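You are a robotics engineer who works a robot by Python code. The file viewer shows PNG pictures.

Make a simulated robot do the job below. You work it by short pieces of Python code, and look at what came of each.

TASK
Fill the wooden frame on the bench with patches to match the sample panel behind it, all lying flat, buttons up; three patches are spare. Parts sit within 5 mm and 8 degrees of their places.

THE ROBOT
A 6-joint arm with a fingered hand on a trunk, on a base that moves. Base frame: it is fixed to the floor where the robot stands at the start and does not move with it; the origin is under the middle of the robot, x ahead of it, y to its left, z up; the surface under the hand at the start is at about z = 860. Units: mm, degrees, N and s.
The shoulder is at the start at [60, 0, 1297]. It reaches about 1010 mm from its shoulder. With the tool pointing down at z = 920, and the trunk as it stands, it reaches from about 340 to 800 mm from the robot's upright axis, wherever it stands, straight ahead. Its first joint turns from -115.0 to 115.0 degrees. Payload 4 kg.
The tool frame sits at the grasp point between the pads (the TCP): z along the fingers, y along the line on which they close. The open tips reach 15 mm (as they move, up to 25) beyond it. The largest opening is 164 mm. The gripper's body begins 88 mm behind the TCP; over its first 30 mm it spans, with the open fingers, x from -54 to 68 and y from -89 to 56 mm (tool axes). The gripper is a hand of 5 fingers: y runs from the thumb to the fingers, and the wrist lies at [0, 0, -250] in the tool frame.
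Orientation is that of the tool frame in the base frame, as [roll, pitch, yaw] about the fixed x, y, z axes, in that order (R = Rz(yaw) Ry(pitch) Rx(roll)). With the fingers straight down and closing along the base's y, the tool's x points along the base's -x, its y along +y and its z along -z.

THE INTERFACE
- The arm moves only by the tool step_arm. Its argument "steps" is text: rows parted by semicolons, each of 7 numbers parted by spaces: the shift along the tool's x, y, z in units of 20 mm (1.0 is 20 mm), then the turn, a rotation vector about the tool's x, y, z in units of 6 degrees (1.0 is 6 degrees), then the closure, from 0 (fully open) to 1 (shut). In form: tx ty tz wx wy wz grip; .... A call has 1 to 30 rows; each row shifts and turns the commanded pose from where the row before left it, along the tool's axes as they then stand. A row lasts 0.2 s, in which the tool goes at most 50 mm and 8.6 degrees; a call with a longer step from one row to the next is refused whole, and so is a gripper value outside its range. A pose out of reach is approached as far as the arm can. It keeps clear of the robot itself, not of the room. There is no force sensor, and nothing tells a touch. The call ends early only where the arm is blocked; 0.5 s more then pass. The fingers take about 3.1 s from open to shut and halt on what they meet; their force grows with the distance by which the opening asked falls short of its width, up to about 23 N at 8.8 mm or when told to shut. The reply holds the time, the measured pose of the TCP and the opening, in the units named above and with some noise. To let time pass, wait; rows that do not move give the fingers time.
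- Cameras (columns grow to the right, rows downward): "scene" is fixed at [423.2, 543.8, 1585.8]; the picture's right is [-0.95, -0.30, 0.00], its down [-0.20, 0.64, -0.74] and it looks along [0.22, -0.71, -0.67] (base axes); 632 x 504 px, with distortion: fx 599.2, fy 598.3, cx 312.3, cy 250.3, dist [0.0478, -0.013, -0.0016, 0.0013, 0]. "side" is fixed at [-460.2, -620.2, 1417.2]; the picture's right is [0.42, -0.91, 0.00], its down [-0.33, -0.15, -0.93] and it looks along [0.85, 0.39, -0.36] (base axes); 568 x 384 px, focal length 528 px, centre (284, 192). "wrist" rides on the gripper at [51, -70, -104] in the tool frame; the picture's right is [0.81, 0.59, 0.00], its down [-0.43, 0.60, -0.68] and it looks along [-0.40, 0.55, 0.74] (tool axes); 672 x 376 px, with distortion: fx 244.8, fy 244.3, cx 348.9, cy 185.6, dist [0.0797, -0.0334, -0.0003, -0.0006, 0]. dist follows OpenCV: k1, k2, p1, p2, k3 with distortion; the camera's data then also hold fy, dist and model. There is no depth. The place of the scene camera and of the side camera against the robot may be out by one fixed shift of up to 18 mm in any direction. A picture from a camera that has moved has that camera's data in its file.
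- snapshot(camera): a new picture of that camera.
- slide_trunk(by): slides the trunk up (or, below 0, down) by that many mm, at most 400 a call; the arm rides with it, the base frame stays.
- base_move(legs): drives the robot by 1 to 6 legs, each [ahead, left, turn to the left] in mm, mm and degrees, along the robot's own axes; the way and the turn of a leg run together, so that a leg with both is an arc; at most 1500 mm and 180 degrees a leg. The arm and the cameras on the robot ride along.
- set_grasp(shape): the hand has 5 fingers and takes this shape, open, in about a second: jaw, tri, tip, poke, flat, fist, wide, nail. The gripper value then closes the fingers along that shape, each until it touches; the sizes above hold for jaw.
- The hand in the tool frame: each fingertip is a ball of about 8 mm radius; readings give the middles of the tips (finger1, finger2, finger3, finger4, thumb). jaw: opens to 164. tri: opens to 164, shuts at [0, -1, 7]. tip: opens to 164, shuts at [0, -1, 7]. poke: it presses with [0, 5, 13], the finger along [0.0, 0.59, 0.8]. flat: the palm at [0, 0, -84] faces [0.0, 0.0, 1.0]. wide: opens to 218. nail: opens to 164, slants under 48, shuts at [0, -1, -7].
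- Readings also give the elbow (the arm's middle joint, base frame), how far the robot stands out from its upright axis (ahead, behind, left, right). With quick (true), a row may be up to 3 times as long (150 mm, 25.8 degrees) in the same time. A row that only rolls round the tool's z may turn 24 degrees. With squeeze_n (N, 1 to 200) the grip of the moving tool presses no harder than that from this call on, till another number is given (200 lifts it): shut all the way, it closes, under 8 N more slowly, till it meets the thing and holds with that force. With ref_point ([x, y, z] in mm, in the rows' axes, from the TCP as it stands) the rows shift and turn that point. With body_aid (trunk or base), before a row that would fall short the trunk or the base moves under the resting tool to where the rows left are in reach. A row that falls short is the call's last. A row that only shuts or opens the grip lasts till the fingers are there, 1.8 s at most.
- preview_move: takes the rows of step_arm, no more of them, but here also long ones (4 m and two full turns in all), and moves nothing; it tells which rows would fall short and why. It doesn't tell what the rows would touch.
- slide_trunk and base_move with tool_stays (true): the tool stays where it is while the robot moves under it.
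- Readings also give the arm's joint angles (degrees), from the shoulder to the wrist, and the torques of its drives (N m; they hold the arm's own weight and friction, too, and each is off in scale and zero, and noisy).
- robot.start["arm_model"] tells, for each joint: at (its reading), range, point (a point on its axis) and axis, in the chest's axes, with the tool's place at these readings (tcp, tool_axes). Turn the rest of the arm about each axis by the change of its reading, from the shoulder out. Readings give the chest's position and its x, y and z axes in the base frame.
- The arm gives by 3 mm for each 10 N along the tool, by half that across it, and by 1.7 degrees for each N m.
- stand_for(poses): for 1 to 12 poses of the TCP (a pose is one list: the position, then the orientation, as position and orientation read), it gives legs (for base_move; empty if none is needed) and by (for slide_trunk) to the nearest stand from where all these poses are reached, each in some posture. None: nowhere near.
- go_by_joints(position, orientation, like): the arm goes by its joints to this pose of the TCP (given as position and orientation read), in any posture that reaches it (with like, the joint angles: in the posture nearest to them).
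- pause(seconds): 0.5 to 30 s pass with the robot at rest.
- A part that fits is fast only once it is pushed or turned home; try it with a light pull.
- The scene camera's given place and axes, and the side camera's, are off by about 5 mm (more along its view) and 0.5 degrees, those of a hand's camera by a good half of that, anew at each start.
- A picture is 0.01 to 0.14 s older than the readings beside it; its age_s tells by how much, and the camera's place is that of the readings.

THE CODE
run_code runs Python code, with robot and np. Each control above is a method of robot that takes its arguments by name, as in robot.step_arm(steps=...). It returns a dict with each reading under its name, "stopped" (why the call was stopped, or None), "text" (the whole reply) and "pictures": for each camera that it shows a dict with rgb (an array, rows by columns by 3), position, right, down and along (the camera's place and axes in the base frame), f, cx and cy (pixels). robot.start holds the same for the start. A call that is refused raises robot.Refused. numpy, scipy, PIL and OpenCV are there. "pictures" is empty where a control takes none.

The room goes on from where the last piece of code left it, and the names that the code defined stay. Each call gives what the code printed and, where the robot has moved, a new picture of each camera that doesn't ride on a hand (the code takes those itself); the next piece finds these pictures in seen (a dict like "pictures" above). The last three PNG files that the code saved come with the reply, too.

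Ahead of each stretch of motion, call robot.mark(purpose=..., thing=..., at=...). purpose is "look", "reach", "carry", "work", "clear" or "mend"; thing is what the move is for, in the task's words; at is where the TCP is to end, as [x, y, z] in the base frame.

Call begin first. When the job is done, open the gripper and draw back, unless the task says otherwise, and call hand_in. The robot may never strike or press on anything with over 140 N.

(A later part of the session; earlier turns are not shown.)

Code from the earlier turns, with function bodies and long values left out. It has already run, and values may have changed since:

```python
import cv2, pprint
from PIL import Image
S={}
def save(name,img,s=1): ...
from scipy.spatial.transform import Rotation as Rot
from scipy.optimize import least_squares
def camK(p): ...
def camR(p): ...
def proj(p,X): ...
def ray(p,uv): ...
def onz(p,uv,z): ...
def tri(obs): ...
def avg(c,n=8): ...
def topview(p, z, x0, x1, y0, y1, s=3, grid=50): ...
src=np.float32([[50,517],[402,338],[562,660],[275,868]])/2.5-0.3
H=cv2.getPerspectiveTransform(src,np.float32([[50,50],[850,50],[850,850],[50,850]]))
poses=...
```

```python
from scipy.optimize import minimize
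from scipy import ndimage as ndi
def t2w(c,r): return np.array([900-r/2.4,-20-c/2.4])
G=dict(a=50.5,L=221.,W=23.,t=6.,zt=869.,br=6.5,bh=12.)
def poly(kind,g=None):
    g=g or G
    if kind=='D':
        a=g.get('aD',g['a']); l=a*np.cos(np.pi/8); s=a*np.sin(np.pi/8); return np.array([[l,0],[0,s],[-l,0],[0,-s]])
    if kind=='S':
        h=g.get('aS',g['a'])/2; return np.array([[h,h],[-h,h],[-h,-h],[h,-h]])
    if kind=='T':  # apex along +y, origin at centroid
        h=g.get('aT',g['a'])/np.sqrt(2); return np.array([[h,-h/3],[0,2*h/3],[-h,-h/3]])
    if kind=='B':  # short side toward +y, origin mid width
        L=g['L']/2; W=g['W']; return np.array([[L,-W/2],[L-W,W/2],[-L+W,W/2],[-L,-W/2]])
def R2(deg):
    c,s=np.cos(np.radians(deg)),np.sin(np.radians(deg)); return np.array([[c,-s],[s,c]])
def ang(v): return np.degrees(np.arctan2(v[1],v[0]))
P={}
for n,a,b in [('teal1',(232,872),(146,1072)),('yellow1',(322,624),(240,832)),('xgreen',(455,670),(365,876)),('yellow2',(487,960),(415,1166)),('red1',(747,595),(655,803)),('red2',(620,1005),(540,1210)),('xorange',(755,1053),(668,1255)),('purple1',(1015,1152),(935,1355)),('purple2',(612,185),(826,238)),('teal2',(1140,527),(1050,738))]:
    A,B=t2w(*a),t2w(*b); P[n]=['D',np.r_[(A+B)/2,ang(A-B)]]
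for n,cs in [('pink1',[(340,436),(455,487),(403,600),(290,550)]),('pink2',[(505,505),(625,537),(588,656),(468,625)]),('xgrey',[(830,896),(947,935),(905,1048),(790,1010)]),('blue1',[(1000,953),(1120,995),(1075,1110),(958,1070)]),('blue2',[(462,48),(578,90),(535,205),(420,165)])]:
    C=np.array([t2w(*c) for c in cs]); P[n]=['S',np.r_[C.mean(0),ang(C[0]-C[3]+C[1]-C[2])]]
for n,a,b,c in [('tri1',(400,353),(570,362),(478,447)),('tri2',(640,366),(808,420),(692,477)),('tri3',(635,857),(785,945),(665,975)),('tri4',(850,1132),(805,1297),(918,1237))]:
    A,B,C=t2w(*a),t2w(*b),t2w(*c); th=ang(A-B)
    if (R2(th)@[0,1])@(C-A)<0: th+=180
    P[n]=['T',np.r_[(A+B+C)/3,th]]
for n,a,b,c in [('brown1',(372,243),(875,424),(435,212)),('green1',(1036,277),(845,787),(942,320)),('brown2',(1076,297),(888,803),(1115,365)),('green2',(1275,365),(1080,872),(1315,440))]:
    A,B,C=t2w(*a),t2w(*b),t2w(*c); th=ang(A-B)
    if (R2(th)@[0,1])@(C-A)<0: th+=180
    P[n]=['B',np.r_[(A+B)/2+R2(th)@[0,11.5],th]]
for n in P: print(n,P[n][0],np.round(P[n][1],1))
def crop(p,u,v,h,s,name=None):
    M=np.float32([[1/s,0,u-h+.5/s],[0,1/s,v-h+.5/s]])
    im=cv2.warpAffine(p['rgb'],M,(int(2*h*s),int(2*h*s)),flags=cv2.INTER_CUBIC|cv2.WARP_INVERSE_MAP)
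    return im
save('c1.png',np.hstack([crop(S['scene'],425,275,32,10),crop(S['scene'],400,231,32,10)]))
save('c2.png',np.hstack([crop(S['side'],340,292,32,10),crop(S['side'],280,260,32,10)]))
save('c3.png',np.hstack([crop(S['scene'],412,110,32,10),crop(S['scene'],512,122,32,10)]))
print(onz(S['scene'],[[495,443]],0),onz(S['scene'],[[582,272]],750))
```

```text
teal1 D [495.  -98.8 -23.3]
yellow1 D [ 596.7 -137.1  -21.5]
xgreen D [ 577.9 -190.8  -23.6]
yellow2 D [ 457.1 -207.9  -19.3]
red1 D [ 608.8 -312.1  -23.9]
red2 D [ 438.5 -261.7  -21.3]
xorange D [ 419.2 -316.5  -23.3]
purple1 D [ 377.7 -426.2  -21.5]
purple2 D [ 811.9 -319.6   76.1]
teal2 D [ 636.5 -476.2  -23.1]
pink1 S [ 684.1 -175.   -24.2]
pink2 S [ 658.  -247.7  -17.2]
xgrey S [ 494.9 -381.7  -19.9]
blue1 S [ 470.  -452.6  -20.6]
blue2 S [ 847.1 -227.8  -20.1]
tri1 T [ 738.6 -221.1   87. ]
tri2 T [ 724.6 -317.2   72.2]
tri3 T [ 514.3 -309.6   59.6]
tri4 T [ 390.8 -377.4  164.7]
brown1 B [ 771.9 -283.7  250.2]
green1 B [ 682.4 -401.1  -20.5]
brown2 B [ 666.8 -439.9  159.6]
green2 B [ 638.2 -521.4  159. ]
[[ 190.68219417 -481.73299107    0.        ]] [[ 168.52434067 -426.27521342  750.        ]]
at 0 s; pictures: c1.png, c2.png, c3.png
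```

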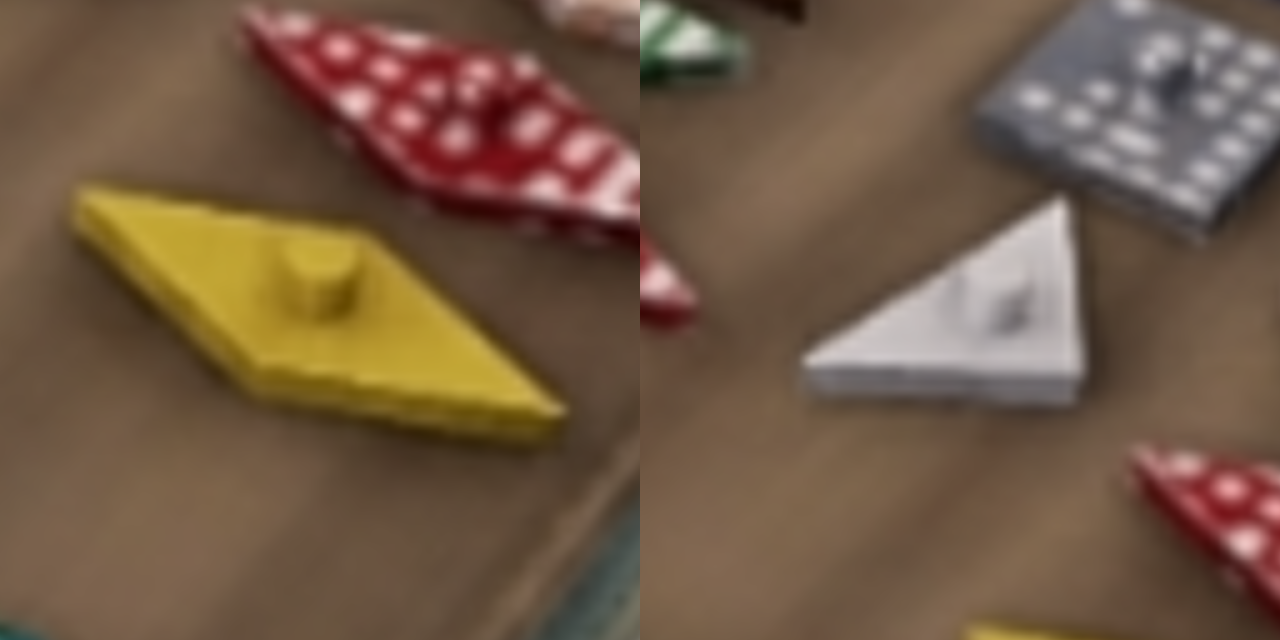

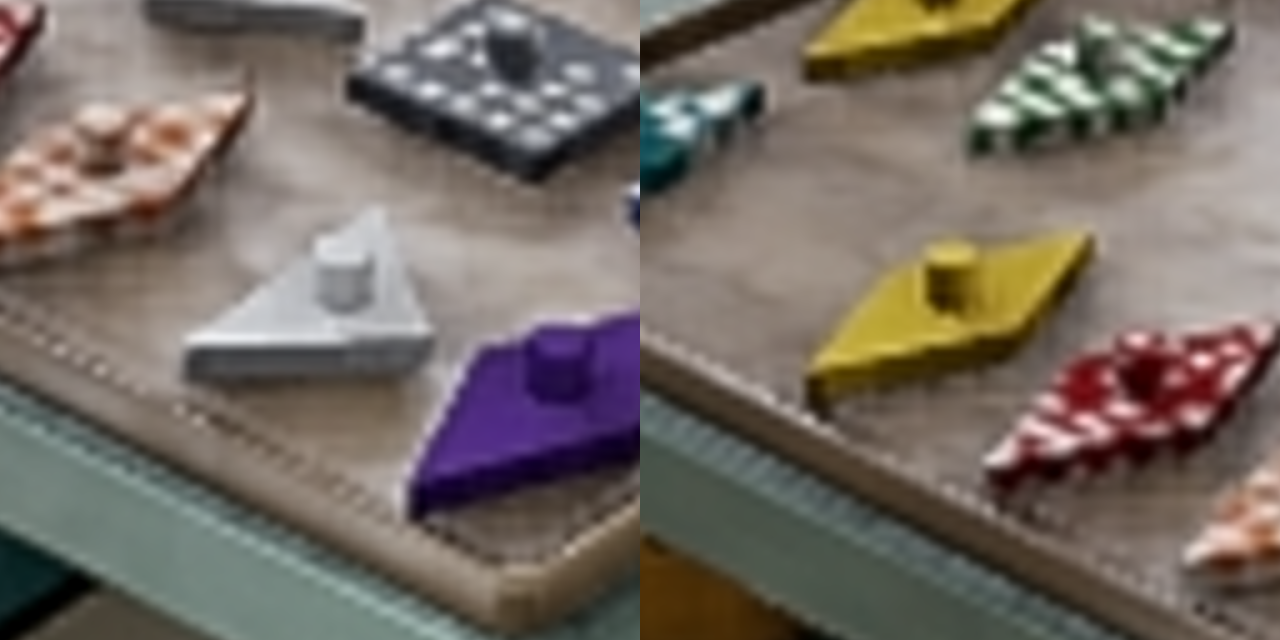

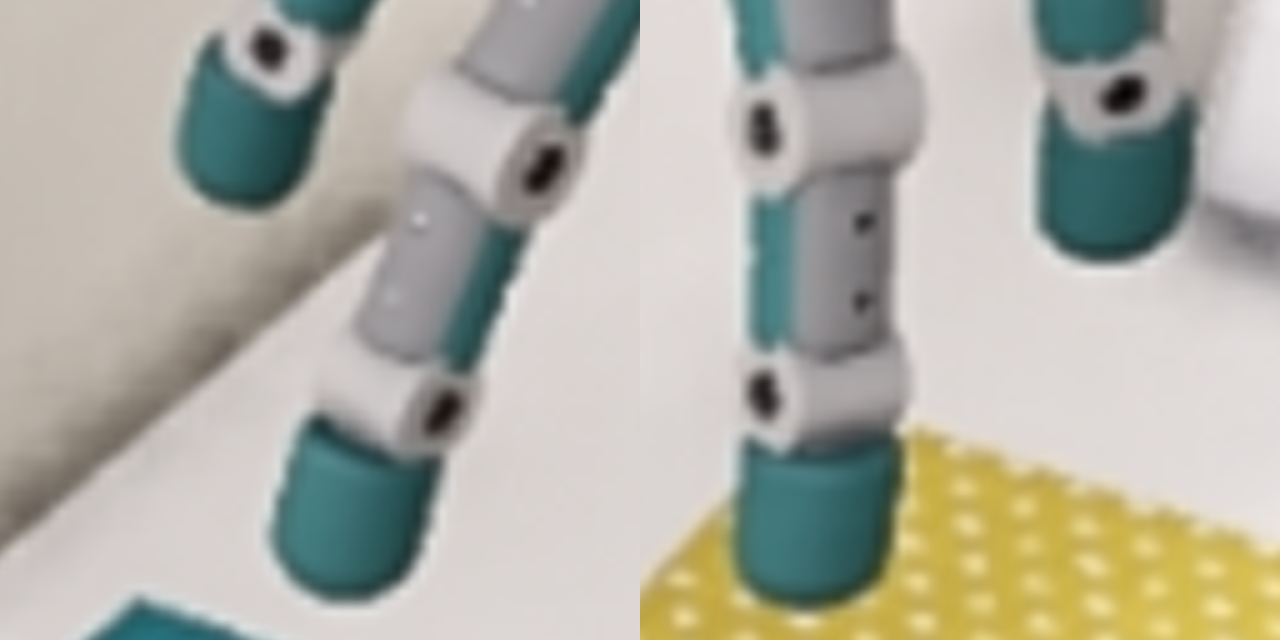

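```python
def adj(p,d):
    # d: shift (base, mm) + rotvec (base, deg)
    q=dict(p); Rm=Rot.from_rotvec(np.radians(d[3:6])).as_matrix(); M=camR(p)@Rm.T
    q['position']=np.asarray(p['position'])+d[:3]; q['right'],q['down'],q['along']=M; return q
def Rtool(o): return Rot.from_euler('xyz',o,degrees=True).as_matrix()
st=robot.start
tipsW=np.array(st['position'])+np.array([[85.6,-27.8,7],[52.9,72.8,7],[-52.9,72.8,7],[-85.6,-27.8,7],[0,-90,7]])@Rtool(st['orientation']).T
tipobs={'scene':{3:(404.85,92.25),2:(414.75,131.05),1:(497.25,143.25),0:(527.35,109.05)},
        'side':{1:(262.9,145.1),0:(307.1,157.1),2:(288.4,132.9),3:(339.9,134.6),4:(356.6,148.4)}}
for c in tipobs:
    print(c,[np.round(proj(S[c],tipsW[i])-uv,1) for i,uv in tipobs[c].items()])
# coarse points: top-face vertices, clicked in the top views (2 px/mm, z=868)
def tv(c,col,row): return proj(S[c],[900-row/2,320-col/2,868])
pts=[ {'scene':(947,519),'side':(890,505),'wrist':(910,521)},
      {'scene':(1085,799),'side':(1028,783),'wrist':(1048,799)},
      {'scene':(1028,974),'side':(968,960),'wrist':(988,968)},
      {'scene':(1208,714),'side':(1168,662),'wrist':(1168,716)},
      {'scene':(1333,787),'side':(1272,770),'wrist':(1284,790)},
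      {'scene':(1232,812),'side':(1180,792),'wrist':(1190,813)},
      {'scene':(1013,293),'side':(955,280),'wrist':(975,298)},
      {'scene':(1155,301),'side':(1090,290),'wrist':(1115,310)},
      {'scene':(963,363),'side':(905,350),'wrist':(930,367)},
      {'scene':(1200,447),'side':(1142,440),'wrist':(1160,455)},
      {'scene':(1302,495),'side':(1240,495),'wrist':(1256,502)},
      {'scene':(1195,837),'side':(1137,823),'wrist':(1155,838)},
      {'scene':(1525,960),'side':(1457,940)},
      {'scene':(1577,247),'side':(1510,255),'wrist':(1530,260)},]
X0=np.array([onz(S['scene'],tv('scene',*q['scene']),868)[0] for q in pts])
def res(x):
    cs={'scene':adj(S['scene'],x[0:6]),'side':adj(S['side'],x[6:12]),'wrist':adj(S['wrist'],x[12:18])}
    z=x[18]; sh=x[19:22]; XY=x[22:].reshape(-1,2); r=[]
    for q,xy in zip(pts,XY):
        for c in q: r+=list((proj(cs[c],[*xy,z])-tv(c,*q[c]))/0.7)
    for c in tipobs:
        for i,uv in tipobs[c].items(): r+=list((proj(cs[c],tipsW[i])-uv)/0.7)
    r+=list((x[0:3]-sh)/4)+list(x[3:6]/.4)+list((x[6:9]-sh)/4)+list(x[9:12]/.4)+list(x[12:15]/2)+list(x[15:18]/.25)+list(sh/10)
    return np.array(r)
o=least_squares(res,np.r_[np.zeros(18),868,0,0,0,X0[:,:2].ravel()],loss='soft_l1')
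print(np.round(o.x[:22],2)); print(np.round(o.fun,1))
CD={'scene':o.x[0:6].copy(),'side':o.x[6:12].copy(),'wrist':o.x[12:18].copy()}; G['zt']=o.x[18]
```

```text
scene [array([-0.4, 11.3]), array([-0.6, 10.3]), array([-4.9, 10.1]), array([-5.6, 10.8])]
side [array([2.7, 4.7]), array([1.2, 4.3]), array([0.2, 3.8]), array([0.3, 3.7]), array([0.3, 4.6])]
[ 5.1300e+00 -7.4000e+00 -1.5830e+01  3.1000e-01  2.7000e-01 -1.6000e-01
  6.9100e+00  1.8200e+00 -1.4520e+01 -1.7000e-01 -3.3000e-01  0.0000e+00
  5.0000e-01  4.5000e-01 -1.7400e+00  7.0000e-02  2.6000e-01  4.3000e-01
  8.7011e+02  5.6000e+00 -2.1900e+00 -1.4480e+01]
[-0.1  0.3 -0.  -0.  -0.1 -0.4  0.4 -0.3  0.2 -0.3  0.1  0.4 -0.1  0.6
  1.2 -1.2  0.4 -0.2 -0.1 -0.7 -9.   3.6 -0.4  0.1  0.1  0.6 -1.1 -0.
 -0.7 -0.2  0.2 -0.5 -2.3 -0.1 -0.5 -0.1 -0.4  0.2 -0.2  0.5 -0.1 -0.6
 -0.1  0.3  0.9  0.7  0.2  0.2 -0.2 -0.2  0.5  0.3  0.5  0.1  0.3 -0.1
 -0.  -0.3 -0.1  0.2  0.   0.5  0.4 -1.2  0.1 -0.2  0.7 -0.3  0.3 -0.5
  0.   0.4 -0.2  0.5  0.2  0.4  0.1 -0.5  1.2 -0.8  0.6 -0.   1.3  0.6
  1.6 -0.5 -2.  -0.6 -2.7  0.2  1.6  0.5  0.1 -0.4 -1.4 -0.2 -0.6 -0.
 -0.4  0.7 -0.1 -1.3 -0.3  0.8  0.7 -0.4  0.3  1.  -0.  -0.4 -0.8  0.
  0.2  0.2 -0.9  0.3  1.   1.7  0.6 -0.2 -1.4]
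at 0 s; pictures: none, as the robot has not moved
```

```python
def prism_edges(kind,pose,zt,campos,g=None,T=None,both=True):
    # returns list of (A,B,tag); T optional 4x4 to map the local frame to the base
    g=g or G
    V=poly(kind,g)@R2(pose[2]).T+pose[:2]; E=[]; n=len(V)
    cp=campos if T is None else (np.linalg.inv(T)@np.r_[campos,1])[:3]
    for i in range(n):
        a,b=V[i],V[(i+1)%n]; d=b-a; nr=np.array([d[1],-d[0]])/np.linalg.norm(d)
        vis=(cp[:2]-a)@nr>0
        E.append((np.r_[a,zt],np.r_[b,zt],('near' if vis else 'far')))
        E.append((np.r_[a,zt-g['t']],np.r_[b,zt-g['t']],('bot' if vis else 'hid')))
    if T is not None: E=[((T@np.r_[a,1])[:3],(T@np.r_[b,1])[:3],t) for a,b,t in E]
    return E
def prep(p):
    if '_f' not in p: p['_f']=cv2.GaussianBlur(p['rgb'].astype(np.float32),(0,0),0.5)
    return p['_f']
def samp(img,uv):
    uv=np.asarray(uv,np.float32); sh=uv.shape[:-1]; u=uv.reshape(-1,2)
    if img.ndim==2: return ndi.map_coordinates(img,[u[:,1],u[:,0]],order=1,mode='nearest').reshape(sh)
    return np.stack([ndi.map_coordinates(img[...,k],[u[:,1],u[:,0]],order=1,mode='nearest') for k in range(3)],-1).reshape(sh+(3,))
def measure(p,A,B,search=2.5,chunk=9,mask=None,trim=0.08,minstr=4,mode='grad'):
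    img=prep(p); Hh,Ww=img.shape[:2]
    tt=np.linspace(trim,1-trim,200); uv=proj(p,A+(B-A)*tt[:,None])
    ok=(uv[:,0]>3)&(uv[:,0]<Ww-4)&(uv[:,1]>3)&(uv[:,1]<Hh-4)
    if ok.sum()<5: return []
    tt=tt[ok]; uv=uv[ok]; s=np.r_[0,np.cumsum(np.linalg.norm(np.diff(uv,axis=0),axis=1))]
    if s[-1]<3: return []
    nch=max(1,int(round(s[-1]/chunk))); out=[]; offs=np.arange(-search,search+.01,.25)
    for k in range(nch):
        ss=np.linspace(k,k+1,max(4,int(s[-1]/nch*1.3)))*s[-1]/nch; t=np.interp(ss,s,tt)
        q=proj(p,A+(B-A)*t[:,None]); d=q[-1]-q[0]; nr=np.array([-d[1],d[0]])/np.linalg.norm(d)
        pp=q[:,None,:]+offs[None,:,None]*nr
        if mask is not None and samp(mask,pp).max()>0.01: continue
        if mode=='grad':
            g=np.linalg.norm(samp(img,pp+.6*nr)-samp(img,pp-.6*nr),axis=-1); prof=np.sqrt(g).mean(0)**2
        else:
            L=lambda x: samp(img,x).mean(-1)
            prof=np.minimum(L(pp+1.8*nr).mean(0),L(pp-1.8*nr).mean(0))-L(pp).mean(0)
        w=prof*np.exp(-.5*(offs/(search*0.9))**2)
        pk=[i for i in range(1,len(offs)-1) if prof[i]>=prof[i-1] and prof[i]>=prof[i+1] and prof[i]>minstr]
        if not pk: continue
        i=max(pk,key=lambda i:w[i])
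        lo,hi=max(0,i-3),min(len(offs),i+4); c=np.polyfit(offs[lo:hi],prof[lo:hi],2)
        of=np.clip(-c[1]/2/c[0],offs[i]-.4,offs[i]+.4) if c[0]<0 else offs[i]
        tm=np.interp(ss.mean(),s,tt)
        out.append((tm,proj(p,A+(B-A)*tm)+of*nr,nr,prof[i]))
    return out
FR=dict(x=650.,y=110.,th=-18.8,inn=225.,out=259.,ztop=880.,zfl=872.,zb=860.)
def frame_edges(f,campos):
    E=[]
    sq=np.array([[1,1],[-1,1],[-1,-1],[1,-1]])*.5
    for size,inner in [(f['inn'],True),(f['out'],False)]:
        V=(sq*size)@R2(f['th']).T+[f['x'],f['y']]
        for i in range(4):
            a,b=V[i],V[(i+1)%4]; d=b-a; nr=np.array([d[1],-d[0]])/np.linalg.norm(d)
            outside=(campos[:2]-a)@nr>0; vis=(not outside) if inner else outside
            k='i' if inner else 'o'
            E.append((np.r_[a,f['ztop']],np.r_[b,f['ztop']],k+('near' if vis else 'far')))
            zl=f['zfl'] if inner else f['zb']
            E.append((np.r_[a,zl],np.r_[b,zl],k+'bot' if vis else 'hid'))
    return E
def draw(p,E,s=3,box=None,pts=None,col=(0,255,0)):
    Hh,Ww=p['rgb'].shape[:2]; u0,v0,u1,v1=box or (0,0,Ww,Hh)
    M=np.float32([[1/s,0,u0-.5+.5/s],[0,1/s,v0-.5+.5/s]])
    im=cv2.warpAffine(p['rgb'],M,(int((u1-u0)*s),int((v1-v0)*s)),flags=cv2.INTER_CUBIC|cv2.WARP_INVERSE_MAP)
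    f=lambda uv:((uv-[u0,v0]+.5)*s-.5)
    for A,B,tag in E:
        if tag=='hid': continue
        uv=proj(p,A+(B-A)*np.linspace(0,1,30)[:,None]); uv=uv[(np.abs(uv)<3000).all(1)]
        if len(uv)>1: cv2.polylines(im,[np.round(f(uv)*16).astype(np.int32)],False,(255,0,255) if 'bot' in tag else col,1,cv2.LINE_AA,4)
    if pts is not None:
        for q in pts: cv2.circle(im,tuple(np.round(f(np.array(q))*16).astype(int)),24,(255,255,0),-1,cv2.LINE_AA,4)
    return im
C0={c:adj(S[c],CD[c]) for c in S}
for n in P:
    P[n][1][:2]=onz(C0['scene'],proj(S['scene'],[*P[n][1][:2],868]),G['zt'])[0][:2]
fc=[tri([(C0['scene'],tv('scene',*a)),(C0['side'],tv('side',*b))]) for a,b in [((300,163),(215,120)),((792,331),(700,285)),((620,825),(540,770))]]
print(fc)
def alledges(p,f=None):
    E=[]
    for n in P: E+=prism_edges(P[n][0],P[n][1],G['zt'],p['position'])
    return E+frame_edges(f or FR,p['position'])
ci=np.array([onz(C0['scene'],tv('scene',*a),880)[0] for a in [(317,205),(750,352),(602,787),(170,637)]]); print(ci, ci.mean(0))
FR['x'],FR['y']=ci.mean(0)[:2]
save('a.png',draw(C0['scene'],alledges(C0['scene']),3.5,(110,120,540,504)))
save('b.png',draw(C0['side'],alledges(C0['side']),4.5,(135,170,490,330)))
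```

```text
[(array([801.99693023, 181.60568983, 879.02040981]), [array([0.2, 0.4]), array([ 0.1, -0.1])]), (array([720.55272487, -52.54014946, 879.81574244]), [array([0. , 0.1]), array([ 0. , -0.1])]), (array([486.4899963 ,  25.5510919 , 877.24264849]), [array([-0.6, -1. ]), array([-0.6,  0.4])])]
[[781.91652702 173.52910327 880.        ]
 [710.72625215 -32.63462917 880.        ]
 [503.35087001  37.648025   880.        ]
 [575.88241626 243.82038688 880.        ]] [642.96901636 105.59072149 880.        ]
at 0 s; pictures: a.png, b.png
```

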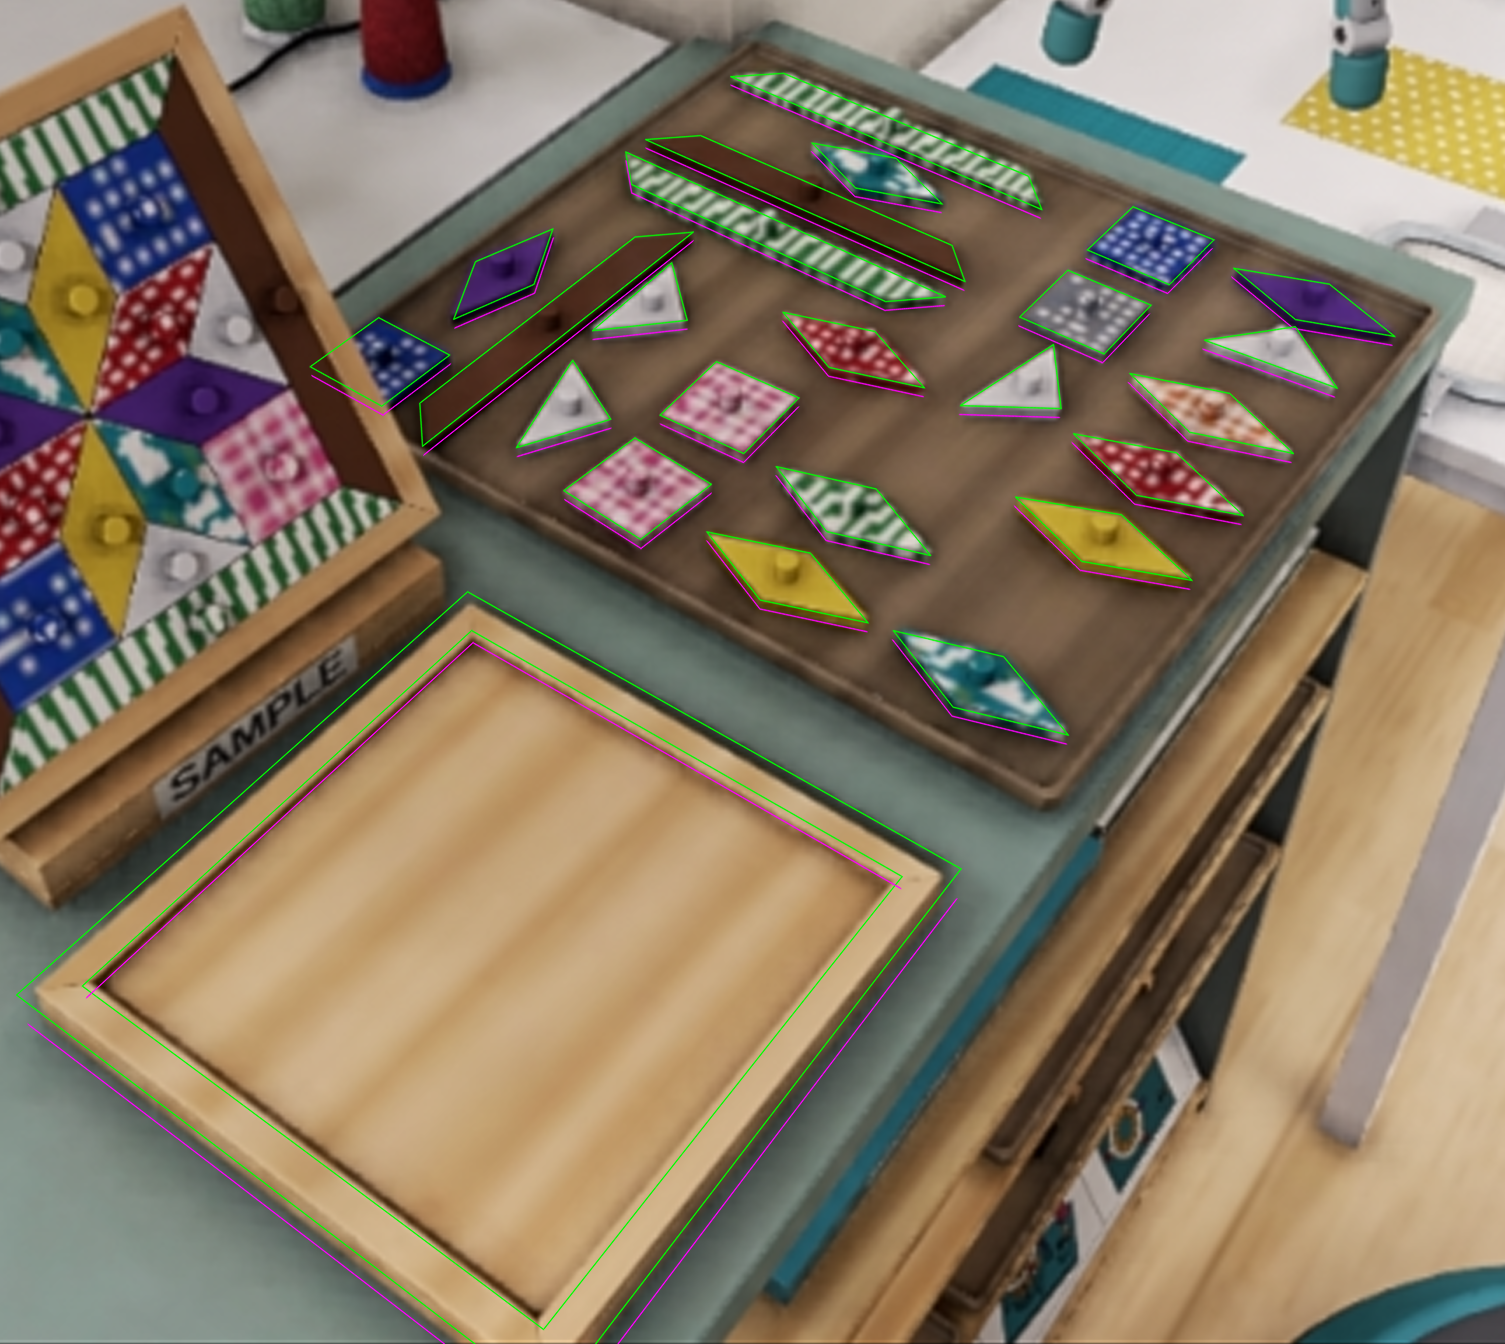

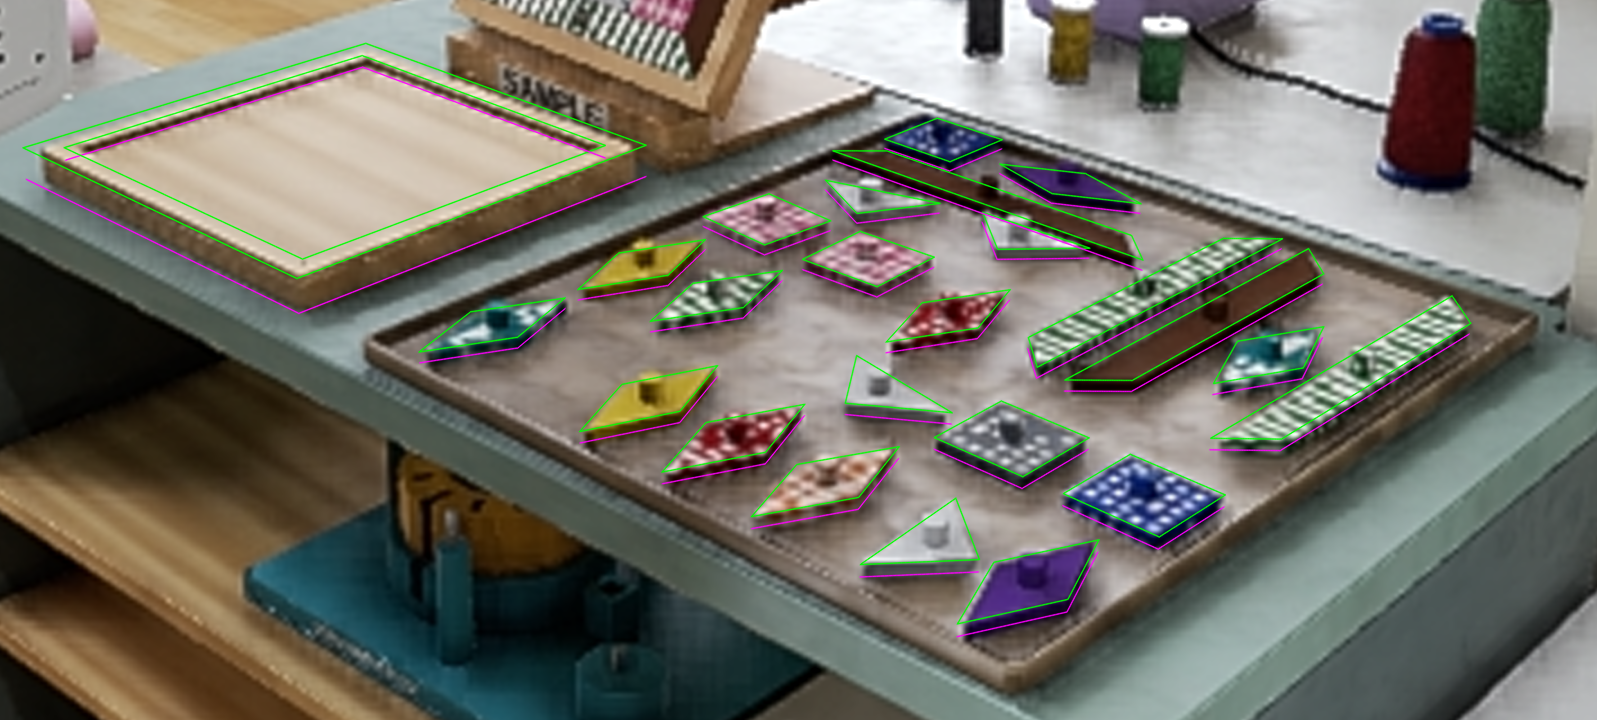

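```python
FR.update(inn=219.,out=248.,ztop=879.,zfl=873.)
G.update(aD=49.5,aS=50.,aT=49.,L=214.,W=22.5,t=6.5)
def polymask(shape,polys,s=1):
    m=np.zeros(shape[:2],np.float32)
    for q in polys: cv2.fillPoly(m,[np.round(np.array(q)/s).astype(np.int32)],1)
    return m
MASK={'scene':polymask(S['scene']['rgb'].shape,[[(0,490),(405,298),(596,668),(265,912)]],2.5),'side':None,
 'wrist':polymask(S['wrist']['rgb'].shape,[[(370,0),(570,0),(560,300),(560,380),(645,730),(645,940),(230,940),(230,230)],[(835,610),(905,610),(915,860),(825,860)]],2.5)}
names=list(P); gk=['aD','aS','aT','L','W','t','zt']; fk=['x','y','th','inn','out','ztop','zfl','zb']; cams=['scene','side','wrist']
def pack(): return np.r_[np.concatenate([CD[c] for c in cams]),[G[k] for k in gk],[FR[k] for k in fk],np.concatenate([P[n][1] for n in names])]
def unpack(x):
    cd={c:x[6*i:6*i+6] for i,c in enumerate(cams)}; g=dict(G); g.update(zip(gk,x[18:25])); f=dict(zip(fk,x[25:33]))
    return cd,g,f,{n:x[33+3*i:36+3*i] for i,n in enumerate(names)}
def edges_all(g,f,ps,pos):
    E=[]
    for n in names: E+=prism_edges(P[n][0],ps[n],g['zt'],pos,g)
    return E+frame_edges(f,pos)
x=pack()
for it,search in enumerate([2.5,2,1.5,1.5]):
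    cd,g,f,ps=unpack(x); OB={}
    for c in cams:
        p=adj(S[c],cd[c]); E=edges_all(g,f,ps,p['position']); ob=[]
        for i,(A,B,tag) in enumerate(E):
            if tag in('far','bot','ofar','obot','ifar','inear','ibot') or (tag=='near' and c=='side'):
                for t,q,nr,sg in measure(p,A,B,search,8 if i<len(E)-16 else 16,MASK[c],0.12): ob.append((i,t,*q,*nr,sg,1. if 'far' in tag else .5))
        OB[c]=np.array(ob)
    def res(x):
        cd,g,f,ps=unpack(x); r=[]
        for c in cams:
            p=adj(S[c],cd[c]); E=edges_all(g,f,ps,p['position']); A=np.array([e[0] for e in E]); B=np.array([e[1] for e in E]); o=OB[c]; i=o[:,0].astype(int)
            uv=proj(p,A[i]+(B[i]-A[i])*o[:,1:2]); r+=list(((uv-o[:,2:4])*o[:,4:6]).sum(1)*o[:,7]/.3)
            for k,q in tipobs.get(c,{}).items(): r+=list((proj(p,tipsW[k])-q)/.5)
        r+=list((cd['scene'][:3]-cd['side'][:3])/6)+list(cd['scene'][3:]/.4)+list(cd['side'][3:]/.4)+list(cd['wrist'][:3]/2)+list(cd['wrist'][3:]/.25)
        return np.array(r)
    o=least_squares(res,x,loss='cauchy',max_nfev=8); x=o.x
    print(np.round(x[:33],2), np.median(np.abs(o.fun)))
cd,g,f,ps=unpack(x); CD.update({c:cd[c].copy() for c in cd}); G.update(g); FR.update(f)
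for n in names: P[n][1]=ps[n].copy(); print(n,np.round(ps[n],1))
C0={c:adj(S[c],CD[c]) for c in S}
print(G,FR)
save('a.png',draw(C0['wrist'],alledges(C0['wrist']),5,(200,0,450,280)))
```

```text
[ 5.3900e+00 -8.4500e+00 -1.6500e+01  3.2000e-01  2.8000e-01 -1.5000e-01
  8.1600e+00  2.5900e+00 -1.3720e+01 -1.8000e-01 -2.9000e-01 -2.0000e-02
  8.0000e-02  1.0000e-02 -1.8800e+00  7.0000e-02  2.6000e-01  4.4000e-01
  4.8250e+01  4.7460e+01  4.8550e+01  2.1563e+02  2.3890e+01  7.3300e+00
  8.7074e+02  6.4369e+02  1.0530e+02 -1.9010e+01  2.2147e+02  2.4963e+02
  8.7868e+02  8.7274e+02  8.5818e+02] 0.5617417766735854
[ 6.2300e+00 -8.1500e+00 -1.6440e+01  3.2000e-01  3.5000e-01 -1.6000e-01
  8.6600e+00  2.7200e+00 -1.3320e+01 -2.4000e-01 -2.8000e-01  0.0000e+00
 -4.5000e-01 -8.0000e-02 -2.6900e+00  1.1000e-01  2.0000e-01  4.0000e-01
  4.7790e+01  4.7290e+01  4.8300e+01  2.1651e+02  2.3900e+01  7.7500e+00
  8.7058e+02  6.4394e+02  1.0491e+02 -1.9230e+01  2.2080e+02  2.4979e+02
  8.7801e+02  8.7195e+02  8.5813e+02] 0.40667410030345436
[ 6.5700e+00 -8.6800e+00 -1.6390e+01  3.4000e-01  3.7000e-01 -1.7000e-01
  8.4300e+00  2.8000e+00 -1.3060e+01 -2.5000e-01 -2.7000e-01 -0.0000e+00
 -9.0000e-02 -2.5000e-01 -3.3700e+00  1.5000e-01  2.1000e-01  4.2000e-01
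  4.8000e+01  4.7480e+01  4.8320e+01  2.1693e+02  2.3910e+01  7.8700e+00
  8.7043e+02  6.4390e+02  1.0476e+02 -1.9240e+01  2.2068e+02  2.4969e+02
  8.7791e+02  8.7151e+02  8.5804e+02] 0.37383058487834103
[ 9.5500e+00 -2.1670e+01 -2.4260e+01  3.0000e-01  3.5000e-01 -4.0000e-01
  1.8840e+01  1.1140e+01 -1.5770e+01 -3.0000e-01 -2.3000e-01 -2.7000e-01
  6.0000e-01 -3.4000e-01 -5.6500e+00  2.0000e-01  2.7000e-01  2.0000e-01
  4.7340e+01  4.7040e+01  4.7620e+01  2.1410e+02  2.3520e+01  7.7700e+00
  8.7403e+02  6.4197e+02  9.7260e+01 -1.9480e+01  2.1724e+02  2.4575e+02
  8.8142e+02  8.7506e+02  8.6181e+02] 0.3630104126300348
teal1 [491.4 -88.6 -25. ]
yellow1 [ 588.5 -124.2  -19.9]
xgreen [ 570.5 -175.1  -21.8]
yellow2 [ 455.2 -191.3  -18.9]
red1 [ 598.2 -290.3  -22.6]
red2 [ 436.5 -242.   -21. ]
xorange [ 418.4 -293.4  -23.2]
purple1 [ 378.9 -398.5  -19.3]
purple2 [ 793.6 -295.5   74.7]
teal2 [ 623.7 -446.4  -20.5]
pink1 [ 672.1 -160.3  -24.1]
pink2 [ 647.2 -229.4  -16.8]
xgrey [ 490.6 -355.8  -20.2]
blue1 [ 467.2 -422.2  -22.9]
blue2 [ 826.7 -208.8  -23. ]
tri1 [ 723.5 -203.7   86.4]
tri2 [ 709.9 -294.7   70.1]
tri3 [ 509.6 -286.7   57.9]
tri4 [ 391.8 -350.5  165.2]
brown1 [ 753.3 -262.6  249.6]
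green1 [ 669.2 -373.4  -19.7]
brown2 [ 653.9 -412.   160. ]
green2 [ 625.4 -489.6  159.4]
{'a': 50.5, 'L': np.float64(214.0979623064969), 'W': np.float64(23.52406968178744), 't': np.float64(7.769773987923941), 'zt': np.float64(874.0339239449837), 'br': 6.5, 'bh': 12.0, 'aD': np.float64(47.33707918979348), 'aS': np.float64(47.04205918369134), 'aT': np.float64(47.61825202733911)} {'x': np.float64(641.9660807083194), 'y': np.float64(97.26141344378661), 'th': np.float64(-19.477254879501878), 'inn': np.float64(217.23736993088673), 'out': np.float64(245.74837648829916), 'ztop': np.float64(881.4178179351002), 'zfl': np.float64(875.0608967856518), 'zb': np.float64(861.8126311621912)}
at 0 s; pictures: a.png
```

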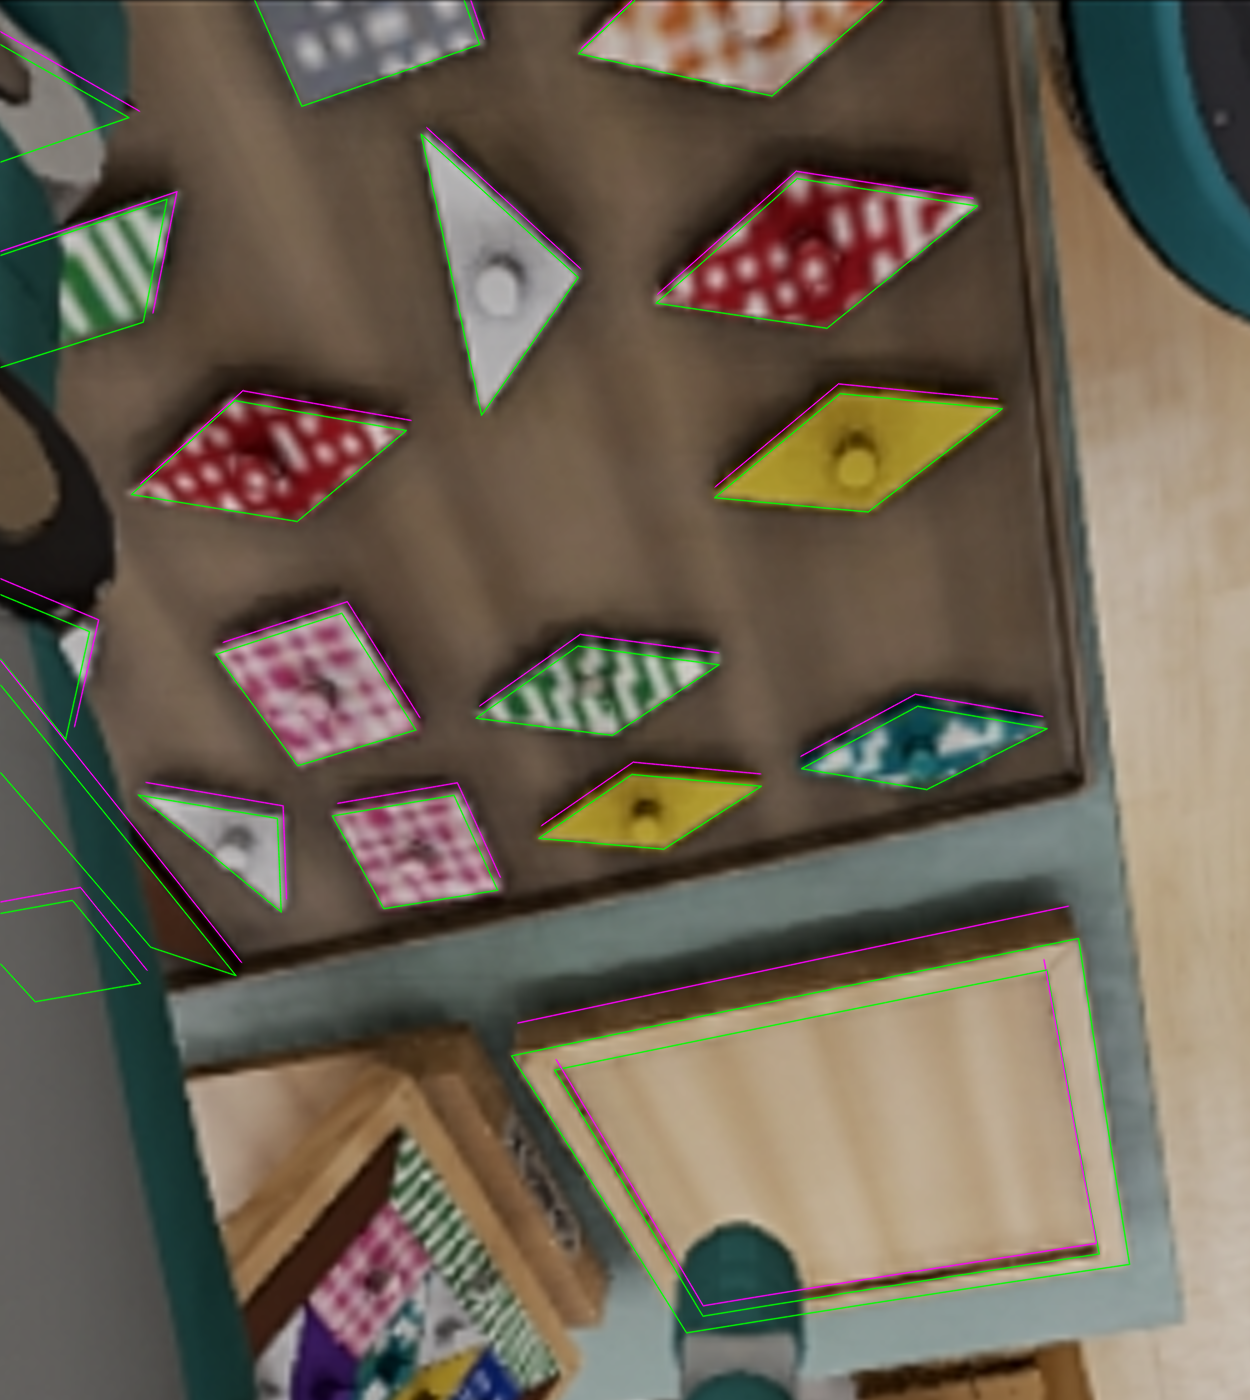

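```python
x=pack()
for it,search in enumerate([1.5,1.5,1.5]):
    cd,g,f,ps=unpack(x); OB={}
    for c in cams:
        p=adj(S[c],cd[c]); E=edges_all(g,f,ps,p['position']); ob=[]
        for i,(A,B,tag) in enumerate(E):
            if tag in('far','bot','ofar','obot','ifar','inear','ibot') or (tag=='near' and c=='side'):
                for t,q,nr,sg in measure(p,A,B,search,8 if i<len(E)-16 else 16,MASK[c],0.12): ob.append((i,t,*q,*nr,sg,1. if 'far' in tag else .5))
        OB[c]=np.array(ob)
    rob=lambda r: np.sign(r)*np.sqrt(np.log1p(r*r))
    def res(x):
        cd,g,f,ps=unpack(x); r=[]
        for c in cams:
            p=adj(S[c],cd[c]); E=edges_all(g,f,ps,p['position']); A=np.array([e[0] for e in E]); B=np.array([e[1] for e in E]); o=OB[c]; i=o[:,0].astype(int)
            uv=proj(p,A[i]+(B[i]-A[i])*o[:,1:2]); r+=list(.6*rob(((uv-o[:,2:4])*o[:,4:6]).sum(1)*o[:,7]/.3))
            for k,q in tipobs.get(c,{}).items(): r+=list((proj(p,tipsW[k])-q)/.5)
        r+=list((cd['scene'][:3]-cd['side'][:3])/6)+list(cd['scene'][3:]/.4)+list(cd['side'][3:]/.4)+list(cd['wrist'][:3]/2)+list(cd['wrist'][3:]/.25)
        return np.array(r)
    o=least_squares(res,x,max_nfev=12); x=o.x
np.set_printoptions(suppress=True,linewidth=170)
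print(np.round(x[:33],2), np.median(np.abs(o.fun)))
cd,g,f,ps=unpack(x); CD.update({c:cd[c].copy() for c in cd}); G.update({k:float(v) for k,v in g.items()}); FR.update({k:float(v) for k,v in f.items()})
for n in names: P[n][1]=ps[n].copy(); print(n,np.round(ps[n],1))
C0={c:adj(S[c],CD[c]) for c in S}
sc=lambda u,v:(u/2.5-.3,v/2.5-.3); sd=lambda u,v:(120+u/4-.375,80+v/4-.375)
for nm,a,b in [('TL',sc(0,497),sd(585,62)),('TR',sc(405,305),sd(828,112)),('BR',sc(588,664),sd(688,455)),('BL',sc(268,898),sd(465,366))]:
    print(nm,tri([(C0['scene'],a),(C0['side'],b)]))
# buttons
def circ(c,r,z,n=12):
    a=np.linspace(0,2*np.pi,n+1); q=np.c_[c[0]+r*np.cos(a),c[1]+r*np.sin(a),np.full(n+1,z)]
    return [(q[i],q[i+1],'far') for i in range(n)]
ims=[]
for c,sx in [('side',14),('scene',12),('wrist',12)]:
    row=[]
    for n in ['yellow2','tri3','purple1' if c!='wrist' else 'yellow1']:
        u,v=proj(C0[c],[*P[n][1][:2],875]); h=200/sx
        row.append(draw(C0[c],circ(P[n][1],6,G['zt'])+circ(P[n][1],6,G['zt']+10),sx,(u-h,v-h,u+h+.01,v+h+.01))[:400,:400])
    ims.append(np.hstack(row))
save('a.png',np.vstack(ims))
```

```text
[  7.02 -14.06 -20.38   0.27   0.4   -0.2   14.29   2.76 -16.52  -0.2   -0.35   0.12  -0.18   0.38  -3.27   0.1    0.26   0.38  48.02  48.03  48.13 214.46  23.9    7.72
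 872.44 642.03 101.99 -19.25 218.94 247.72 880.03 873.65 860.26] 0.21136280005323888
teal1 [490.8 -85.9 -24.8]
yellow1 [ 589.  -121.5  -19.7]
xgreen [ 571.  -173.   -21.7]
yellow2 [ 454.7 -189.8  -18.7]
red1 [ 599.5 -289.1  -22.2]
red2 [ 435.9 -241.   -20.7]
xorange [ 417.8 -292.9  -23. ]
purple1 [ 378.6 -399.4  -19. ]
purple2 [ 796.2 -293.6   75.1]
teal2 [ 625.2 -446.1  -20.5]
pink1 [ 673.4 -157.5  -24.2]
pink2 [ 648.3 -227.5  -16.2]
xgrey [ 490.7 -355.8  -20. ]
blue1 [ 467.2 -422.5  -24. ]
blue2 [ 829.9 -205.8  -23.2]
tri1 [ 725.4 -201.2   86.6]
tri2 [ 712.1 -293.    70.3]
tri3 [ 510.  -285.7   58.1]
tri4 [ 391.5 -350.8  165.7]
brown1 [ 755.9 -259.9  249.8]
green1 [ 670.6 -372.2  -19.4]
brown2 [ 657.6 -412.2  160.1]
green2 [ 626.  -489.8  159. ]
TL (array([ 953.5932368 ,   90.68686427, 1114.77176058]), [array([0.5, 1.4]), array([ 0.3, -0.5])])
TR (array([ 858.75823341, -135.69318433, 1113.07611347]), [array([-0.3, -1. ]), array([-0.3,  0.5])])
BR (array([744.84043523, -87.79650396, 901.56612055]), [array([-0.2, -0.5]), array([-0.2,  0.3])])
BL (array([838.25892412, 134.59428436, 903.38779045]), [array([-0.1, -0.2]), array([-0.1,  0.1])])
at 0 s; pictures: a.png
```

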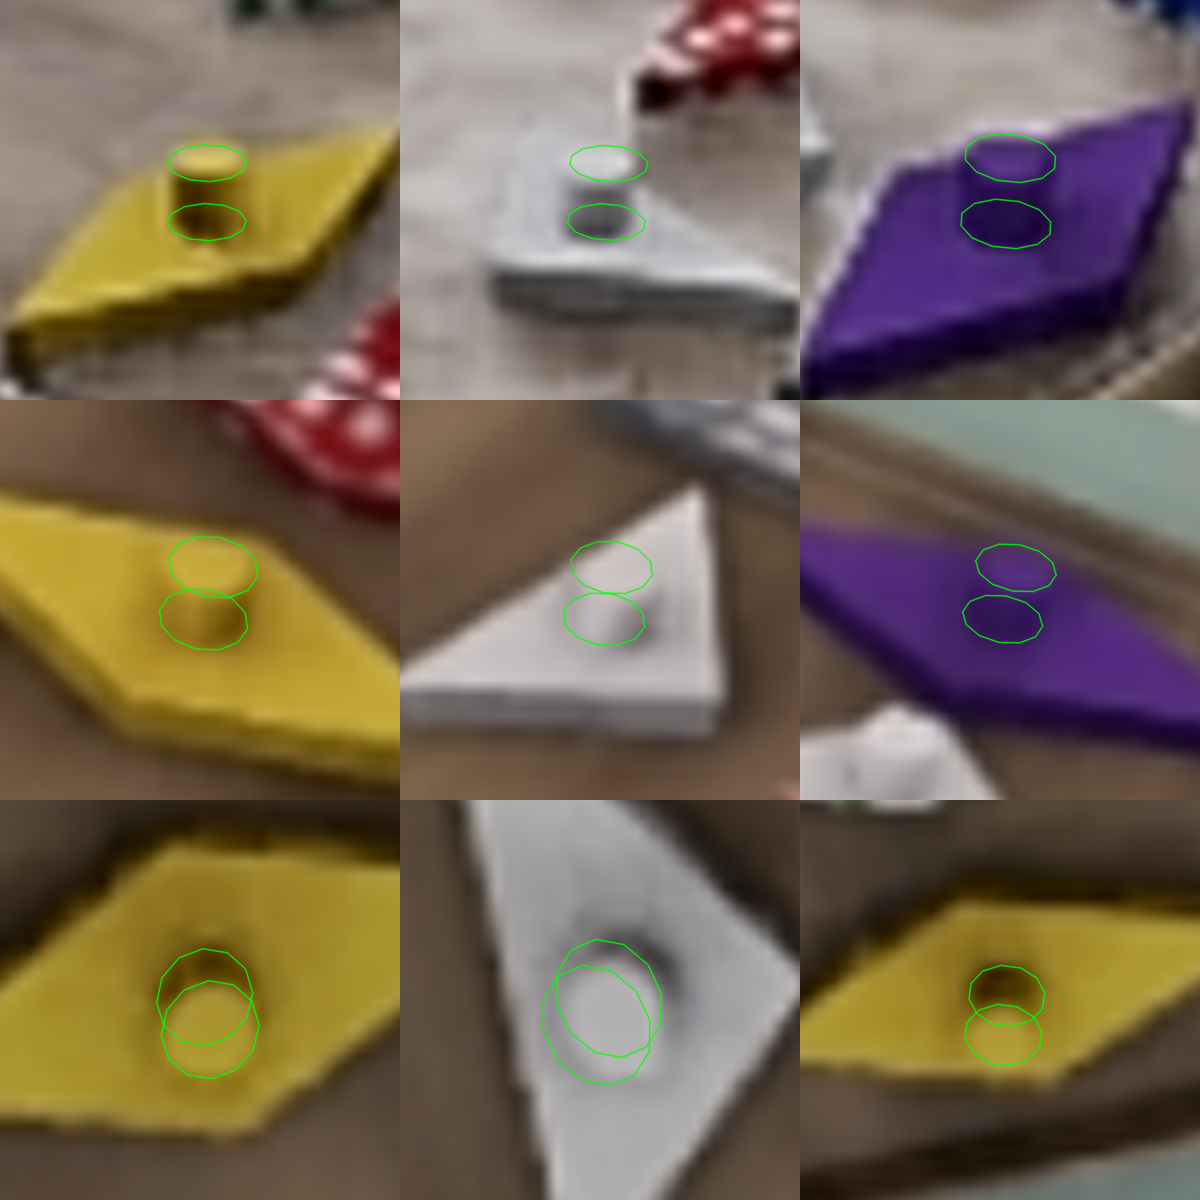

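```python
G['br']=6.; G['bh']=10.
print('red cone base/top',tri([(C0['scene'],sc(557,250)),(C0['side'],sd(1344,380))]))
print('purple box spool',tri([(C0['scene'],sc(123,294)),(C0['side'],sd(1148,226))]))
for z in (800,850): print(z,onz(C0['side'],[sd(934,405),sd(1011,428),sd(1091,450),sd(1327,515)],z))
print(onz(C0['scene'],[sc(565,355)],850),onz(C0['scene'],[sc(565,355)],800))
robot.mark(purpose='reach',thing='brown border patch',at=[657.6,-412.2,888])
r=robot.set_grasp(shape='tri'); print(r['text'])
r=robot.base_move(legs=[[70,-50,0]]); print(r['text'])
W1=avg('wrist',4); print({k:v for k,v in W1.items() if k!='rgb'})
save('w.png',W1['rgb'],2)
```

```text
red cone base/top (array([ 926.50319565, -475.88104648,  957.27780853]), [array([0.1, 0.2]), array([ 0.1, -0.2])])
purple box spool (array([1194.47130195, -285.35643459,  974.549776  ]), [array([-0. , -0.2]), array([-0. ,  0.1])])
800 [[1189.53975116 -119.48015178  800.        ]
 [1162.93508263 -194.55527338  800.        ]
 [1141.12395996 -267.01580531  800.        ]
 [1082.91967245 -459.7427258   800.        ]]
850 [[1053.40593539 -160.93003535  850.        ]
 [1029.01582693 -229.75593921  850.        ]
 [1009.02025183 -296.18489062  850.        ]
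 [ 955.66086177 -472.86931311  850.        ]]
[[ 935.30246333 -486.93122335  850.        ]] [[ 970.60228914 -557.98567487  800.        ]]
time: 0.9
position: [448.9, -258.5, 1141.2]
orientation: [180.0, -0.1, -179.9]
width: 164.4
shape: tri
fingertips: [[111.2, -36.3, -9.0], [53.3, 72.7, 7.9], [-52.5, 72.7, 6.7], [-111.5, -35.8, -8.7], [0.0, -89.9, 6.8]]
joint angles: [33.7, 16.0, 0.0, 114.5, 0.0, 49.6, -123.7]
joint torques: [0.18, -14.67, 0.04, -7.83, -0.05, -0.09, 0.13]
elbow: [173.0, -76.8, 1620.6]
trunk travel left (down, up): [-825.0, 165.0]
robot x, y, heading: [-0.8, 0.3, 0.0]
stands out: [574.0, 308.0, 308.0, 359.0]
chest position: [0.9, -1.3, 1297.6]
chest axes: [[1.0, 0.0, -0.001], [0.0, 1.0, 0.0], [0.001, 0.0, 1.0]]
time: 2.5
position: [520.0, -310.2, 1140.5]
orientation: [180.0, -0.2, -179.9]
width: 163.9
shape: tri
fingertips: [[113.2, -36.2, -12.1], [53.3, 72.7, 7.9], [-52.5, 72.7, 6.7], [-113.4, -35.6, -11.6], [0.0, -89.9, 6.8]]
joint angles: [33.7, 16.0, 0.0, 114.5, -0.1, 49.5, -123.7]
joint torques: [0.28, -15.34, -0.04, -7.69, 0.02, -0.03, 0.1]
elbow: [241.8, -124.5, 1627.3]
trunk travel left (down, up): [-825.0, 165.0]
robot x, y, heading: [71.7, -48.8, -0.2]
stands out: [576.0, 347.0, 316.0, 359.0]
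chest position: [72.0, -51.4, 1295.8]
chest axes: [[1.0, 0.0, -0.0014], [0.0, 1.0, 0.0003], [0.0014, -0.0003, 1.0]]
{'position': array([ 468.4, -381. , 1246.1]), 'right': array([-0.8089,  0.5879,  0.0026]), 'down': array([0.4344, 0.5947, 0.6765]), 'along': array([ 0.3961,  0.5483, -0.7364]), 'f': 244.8, 'cx': 348.9, 'cy': 185.6, 'fy': 244.3, 'dist': array([ 0.0797, -0.0334, -0.0003, -0.0006,  0.    ]), 'model': 'radial', 'age_s': 0.03}
at 2 s; pictures: scene, side, w.png
```

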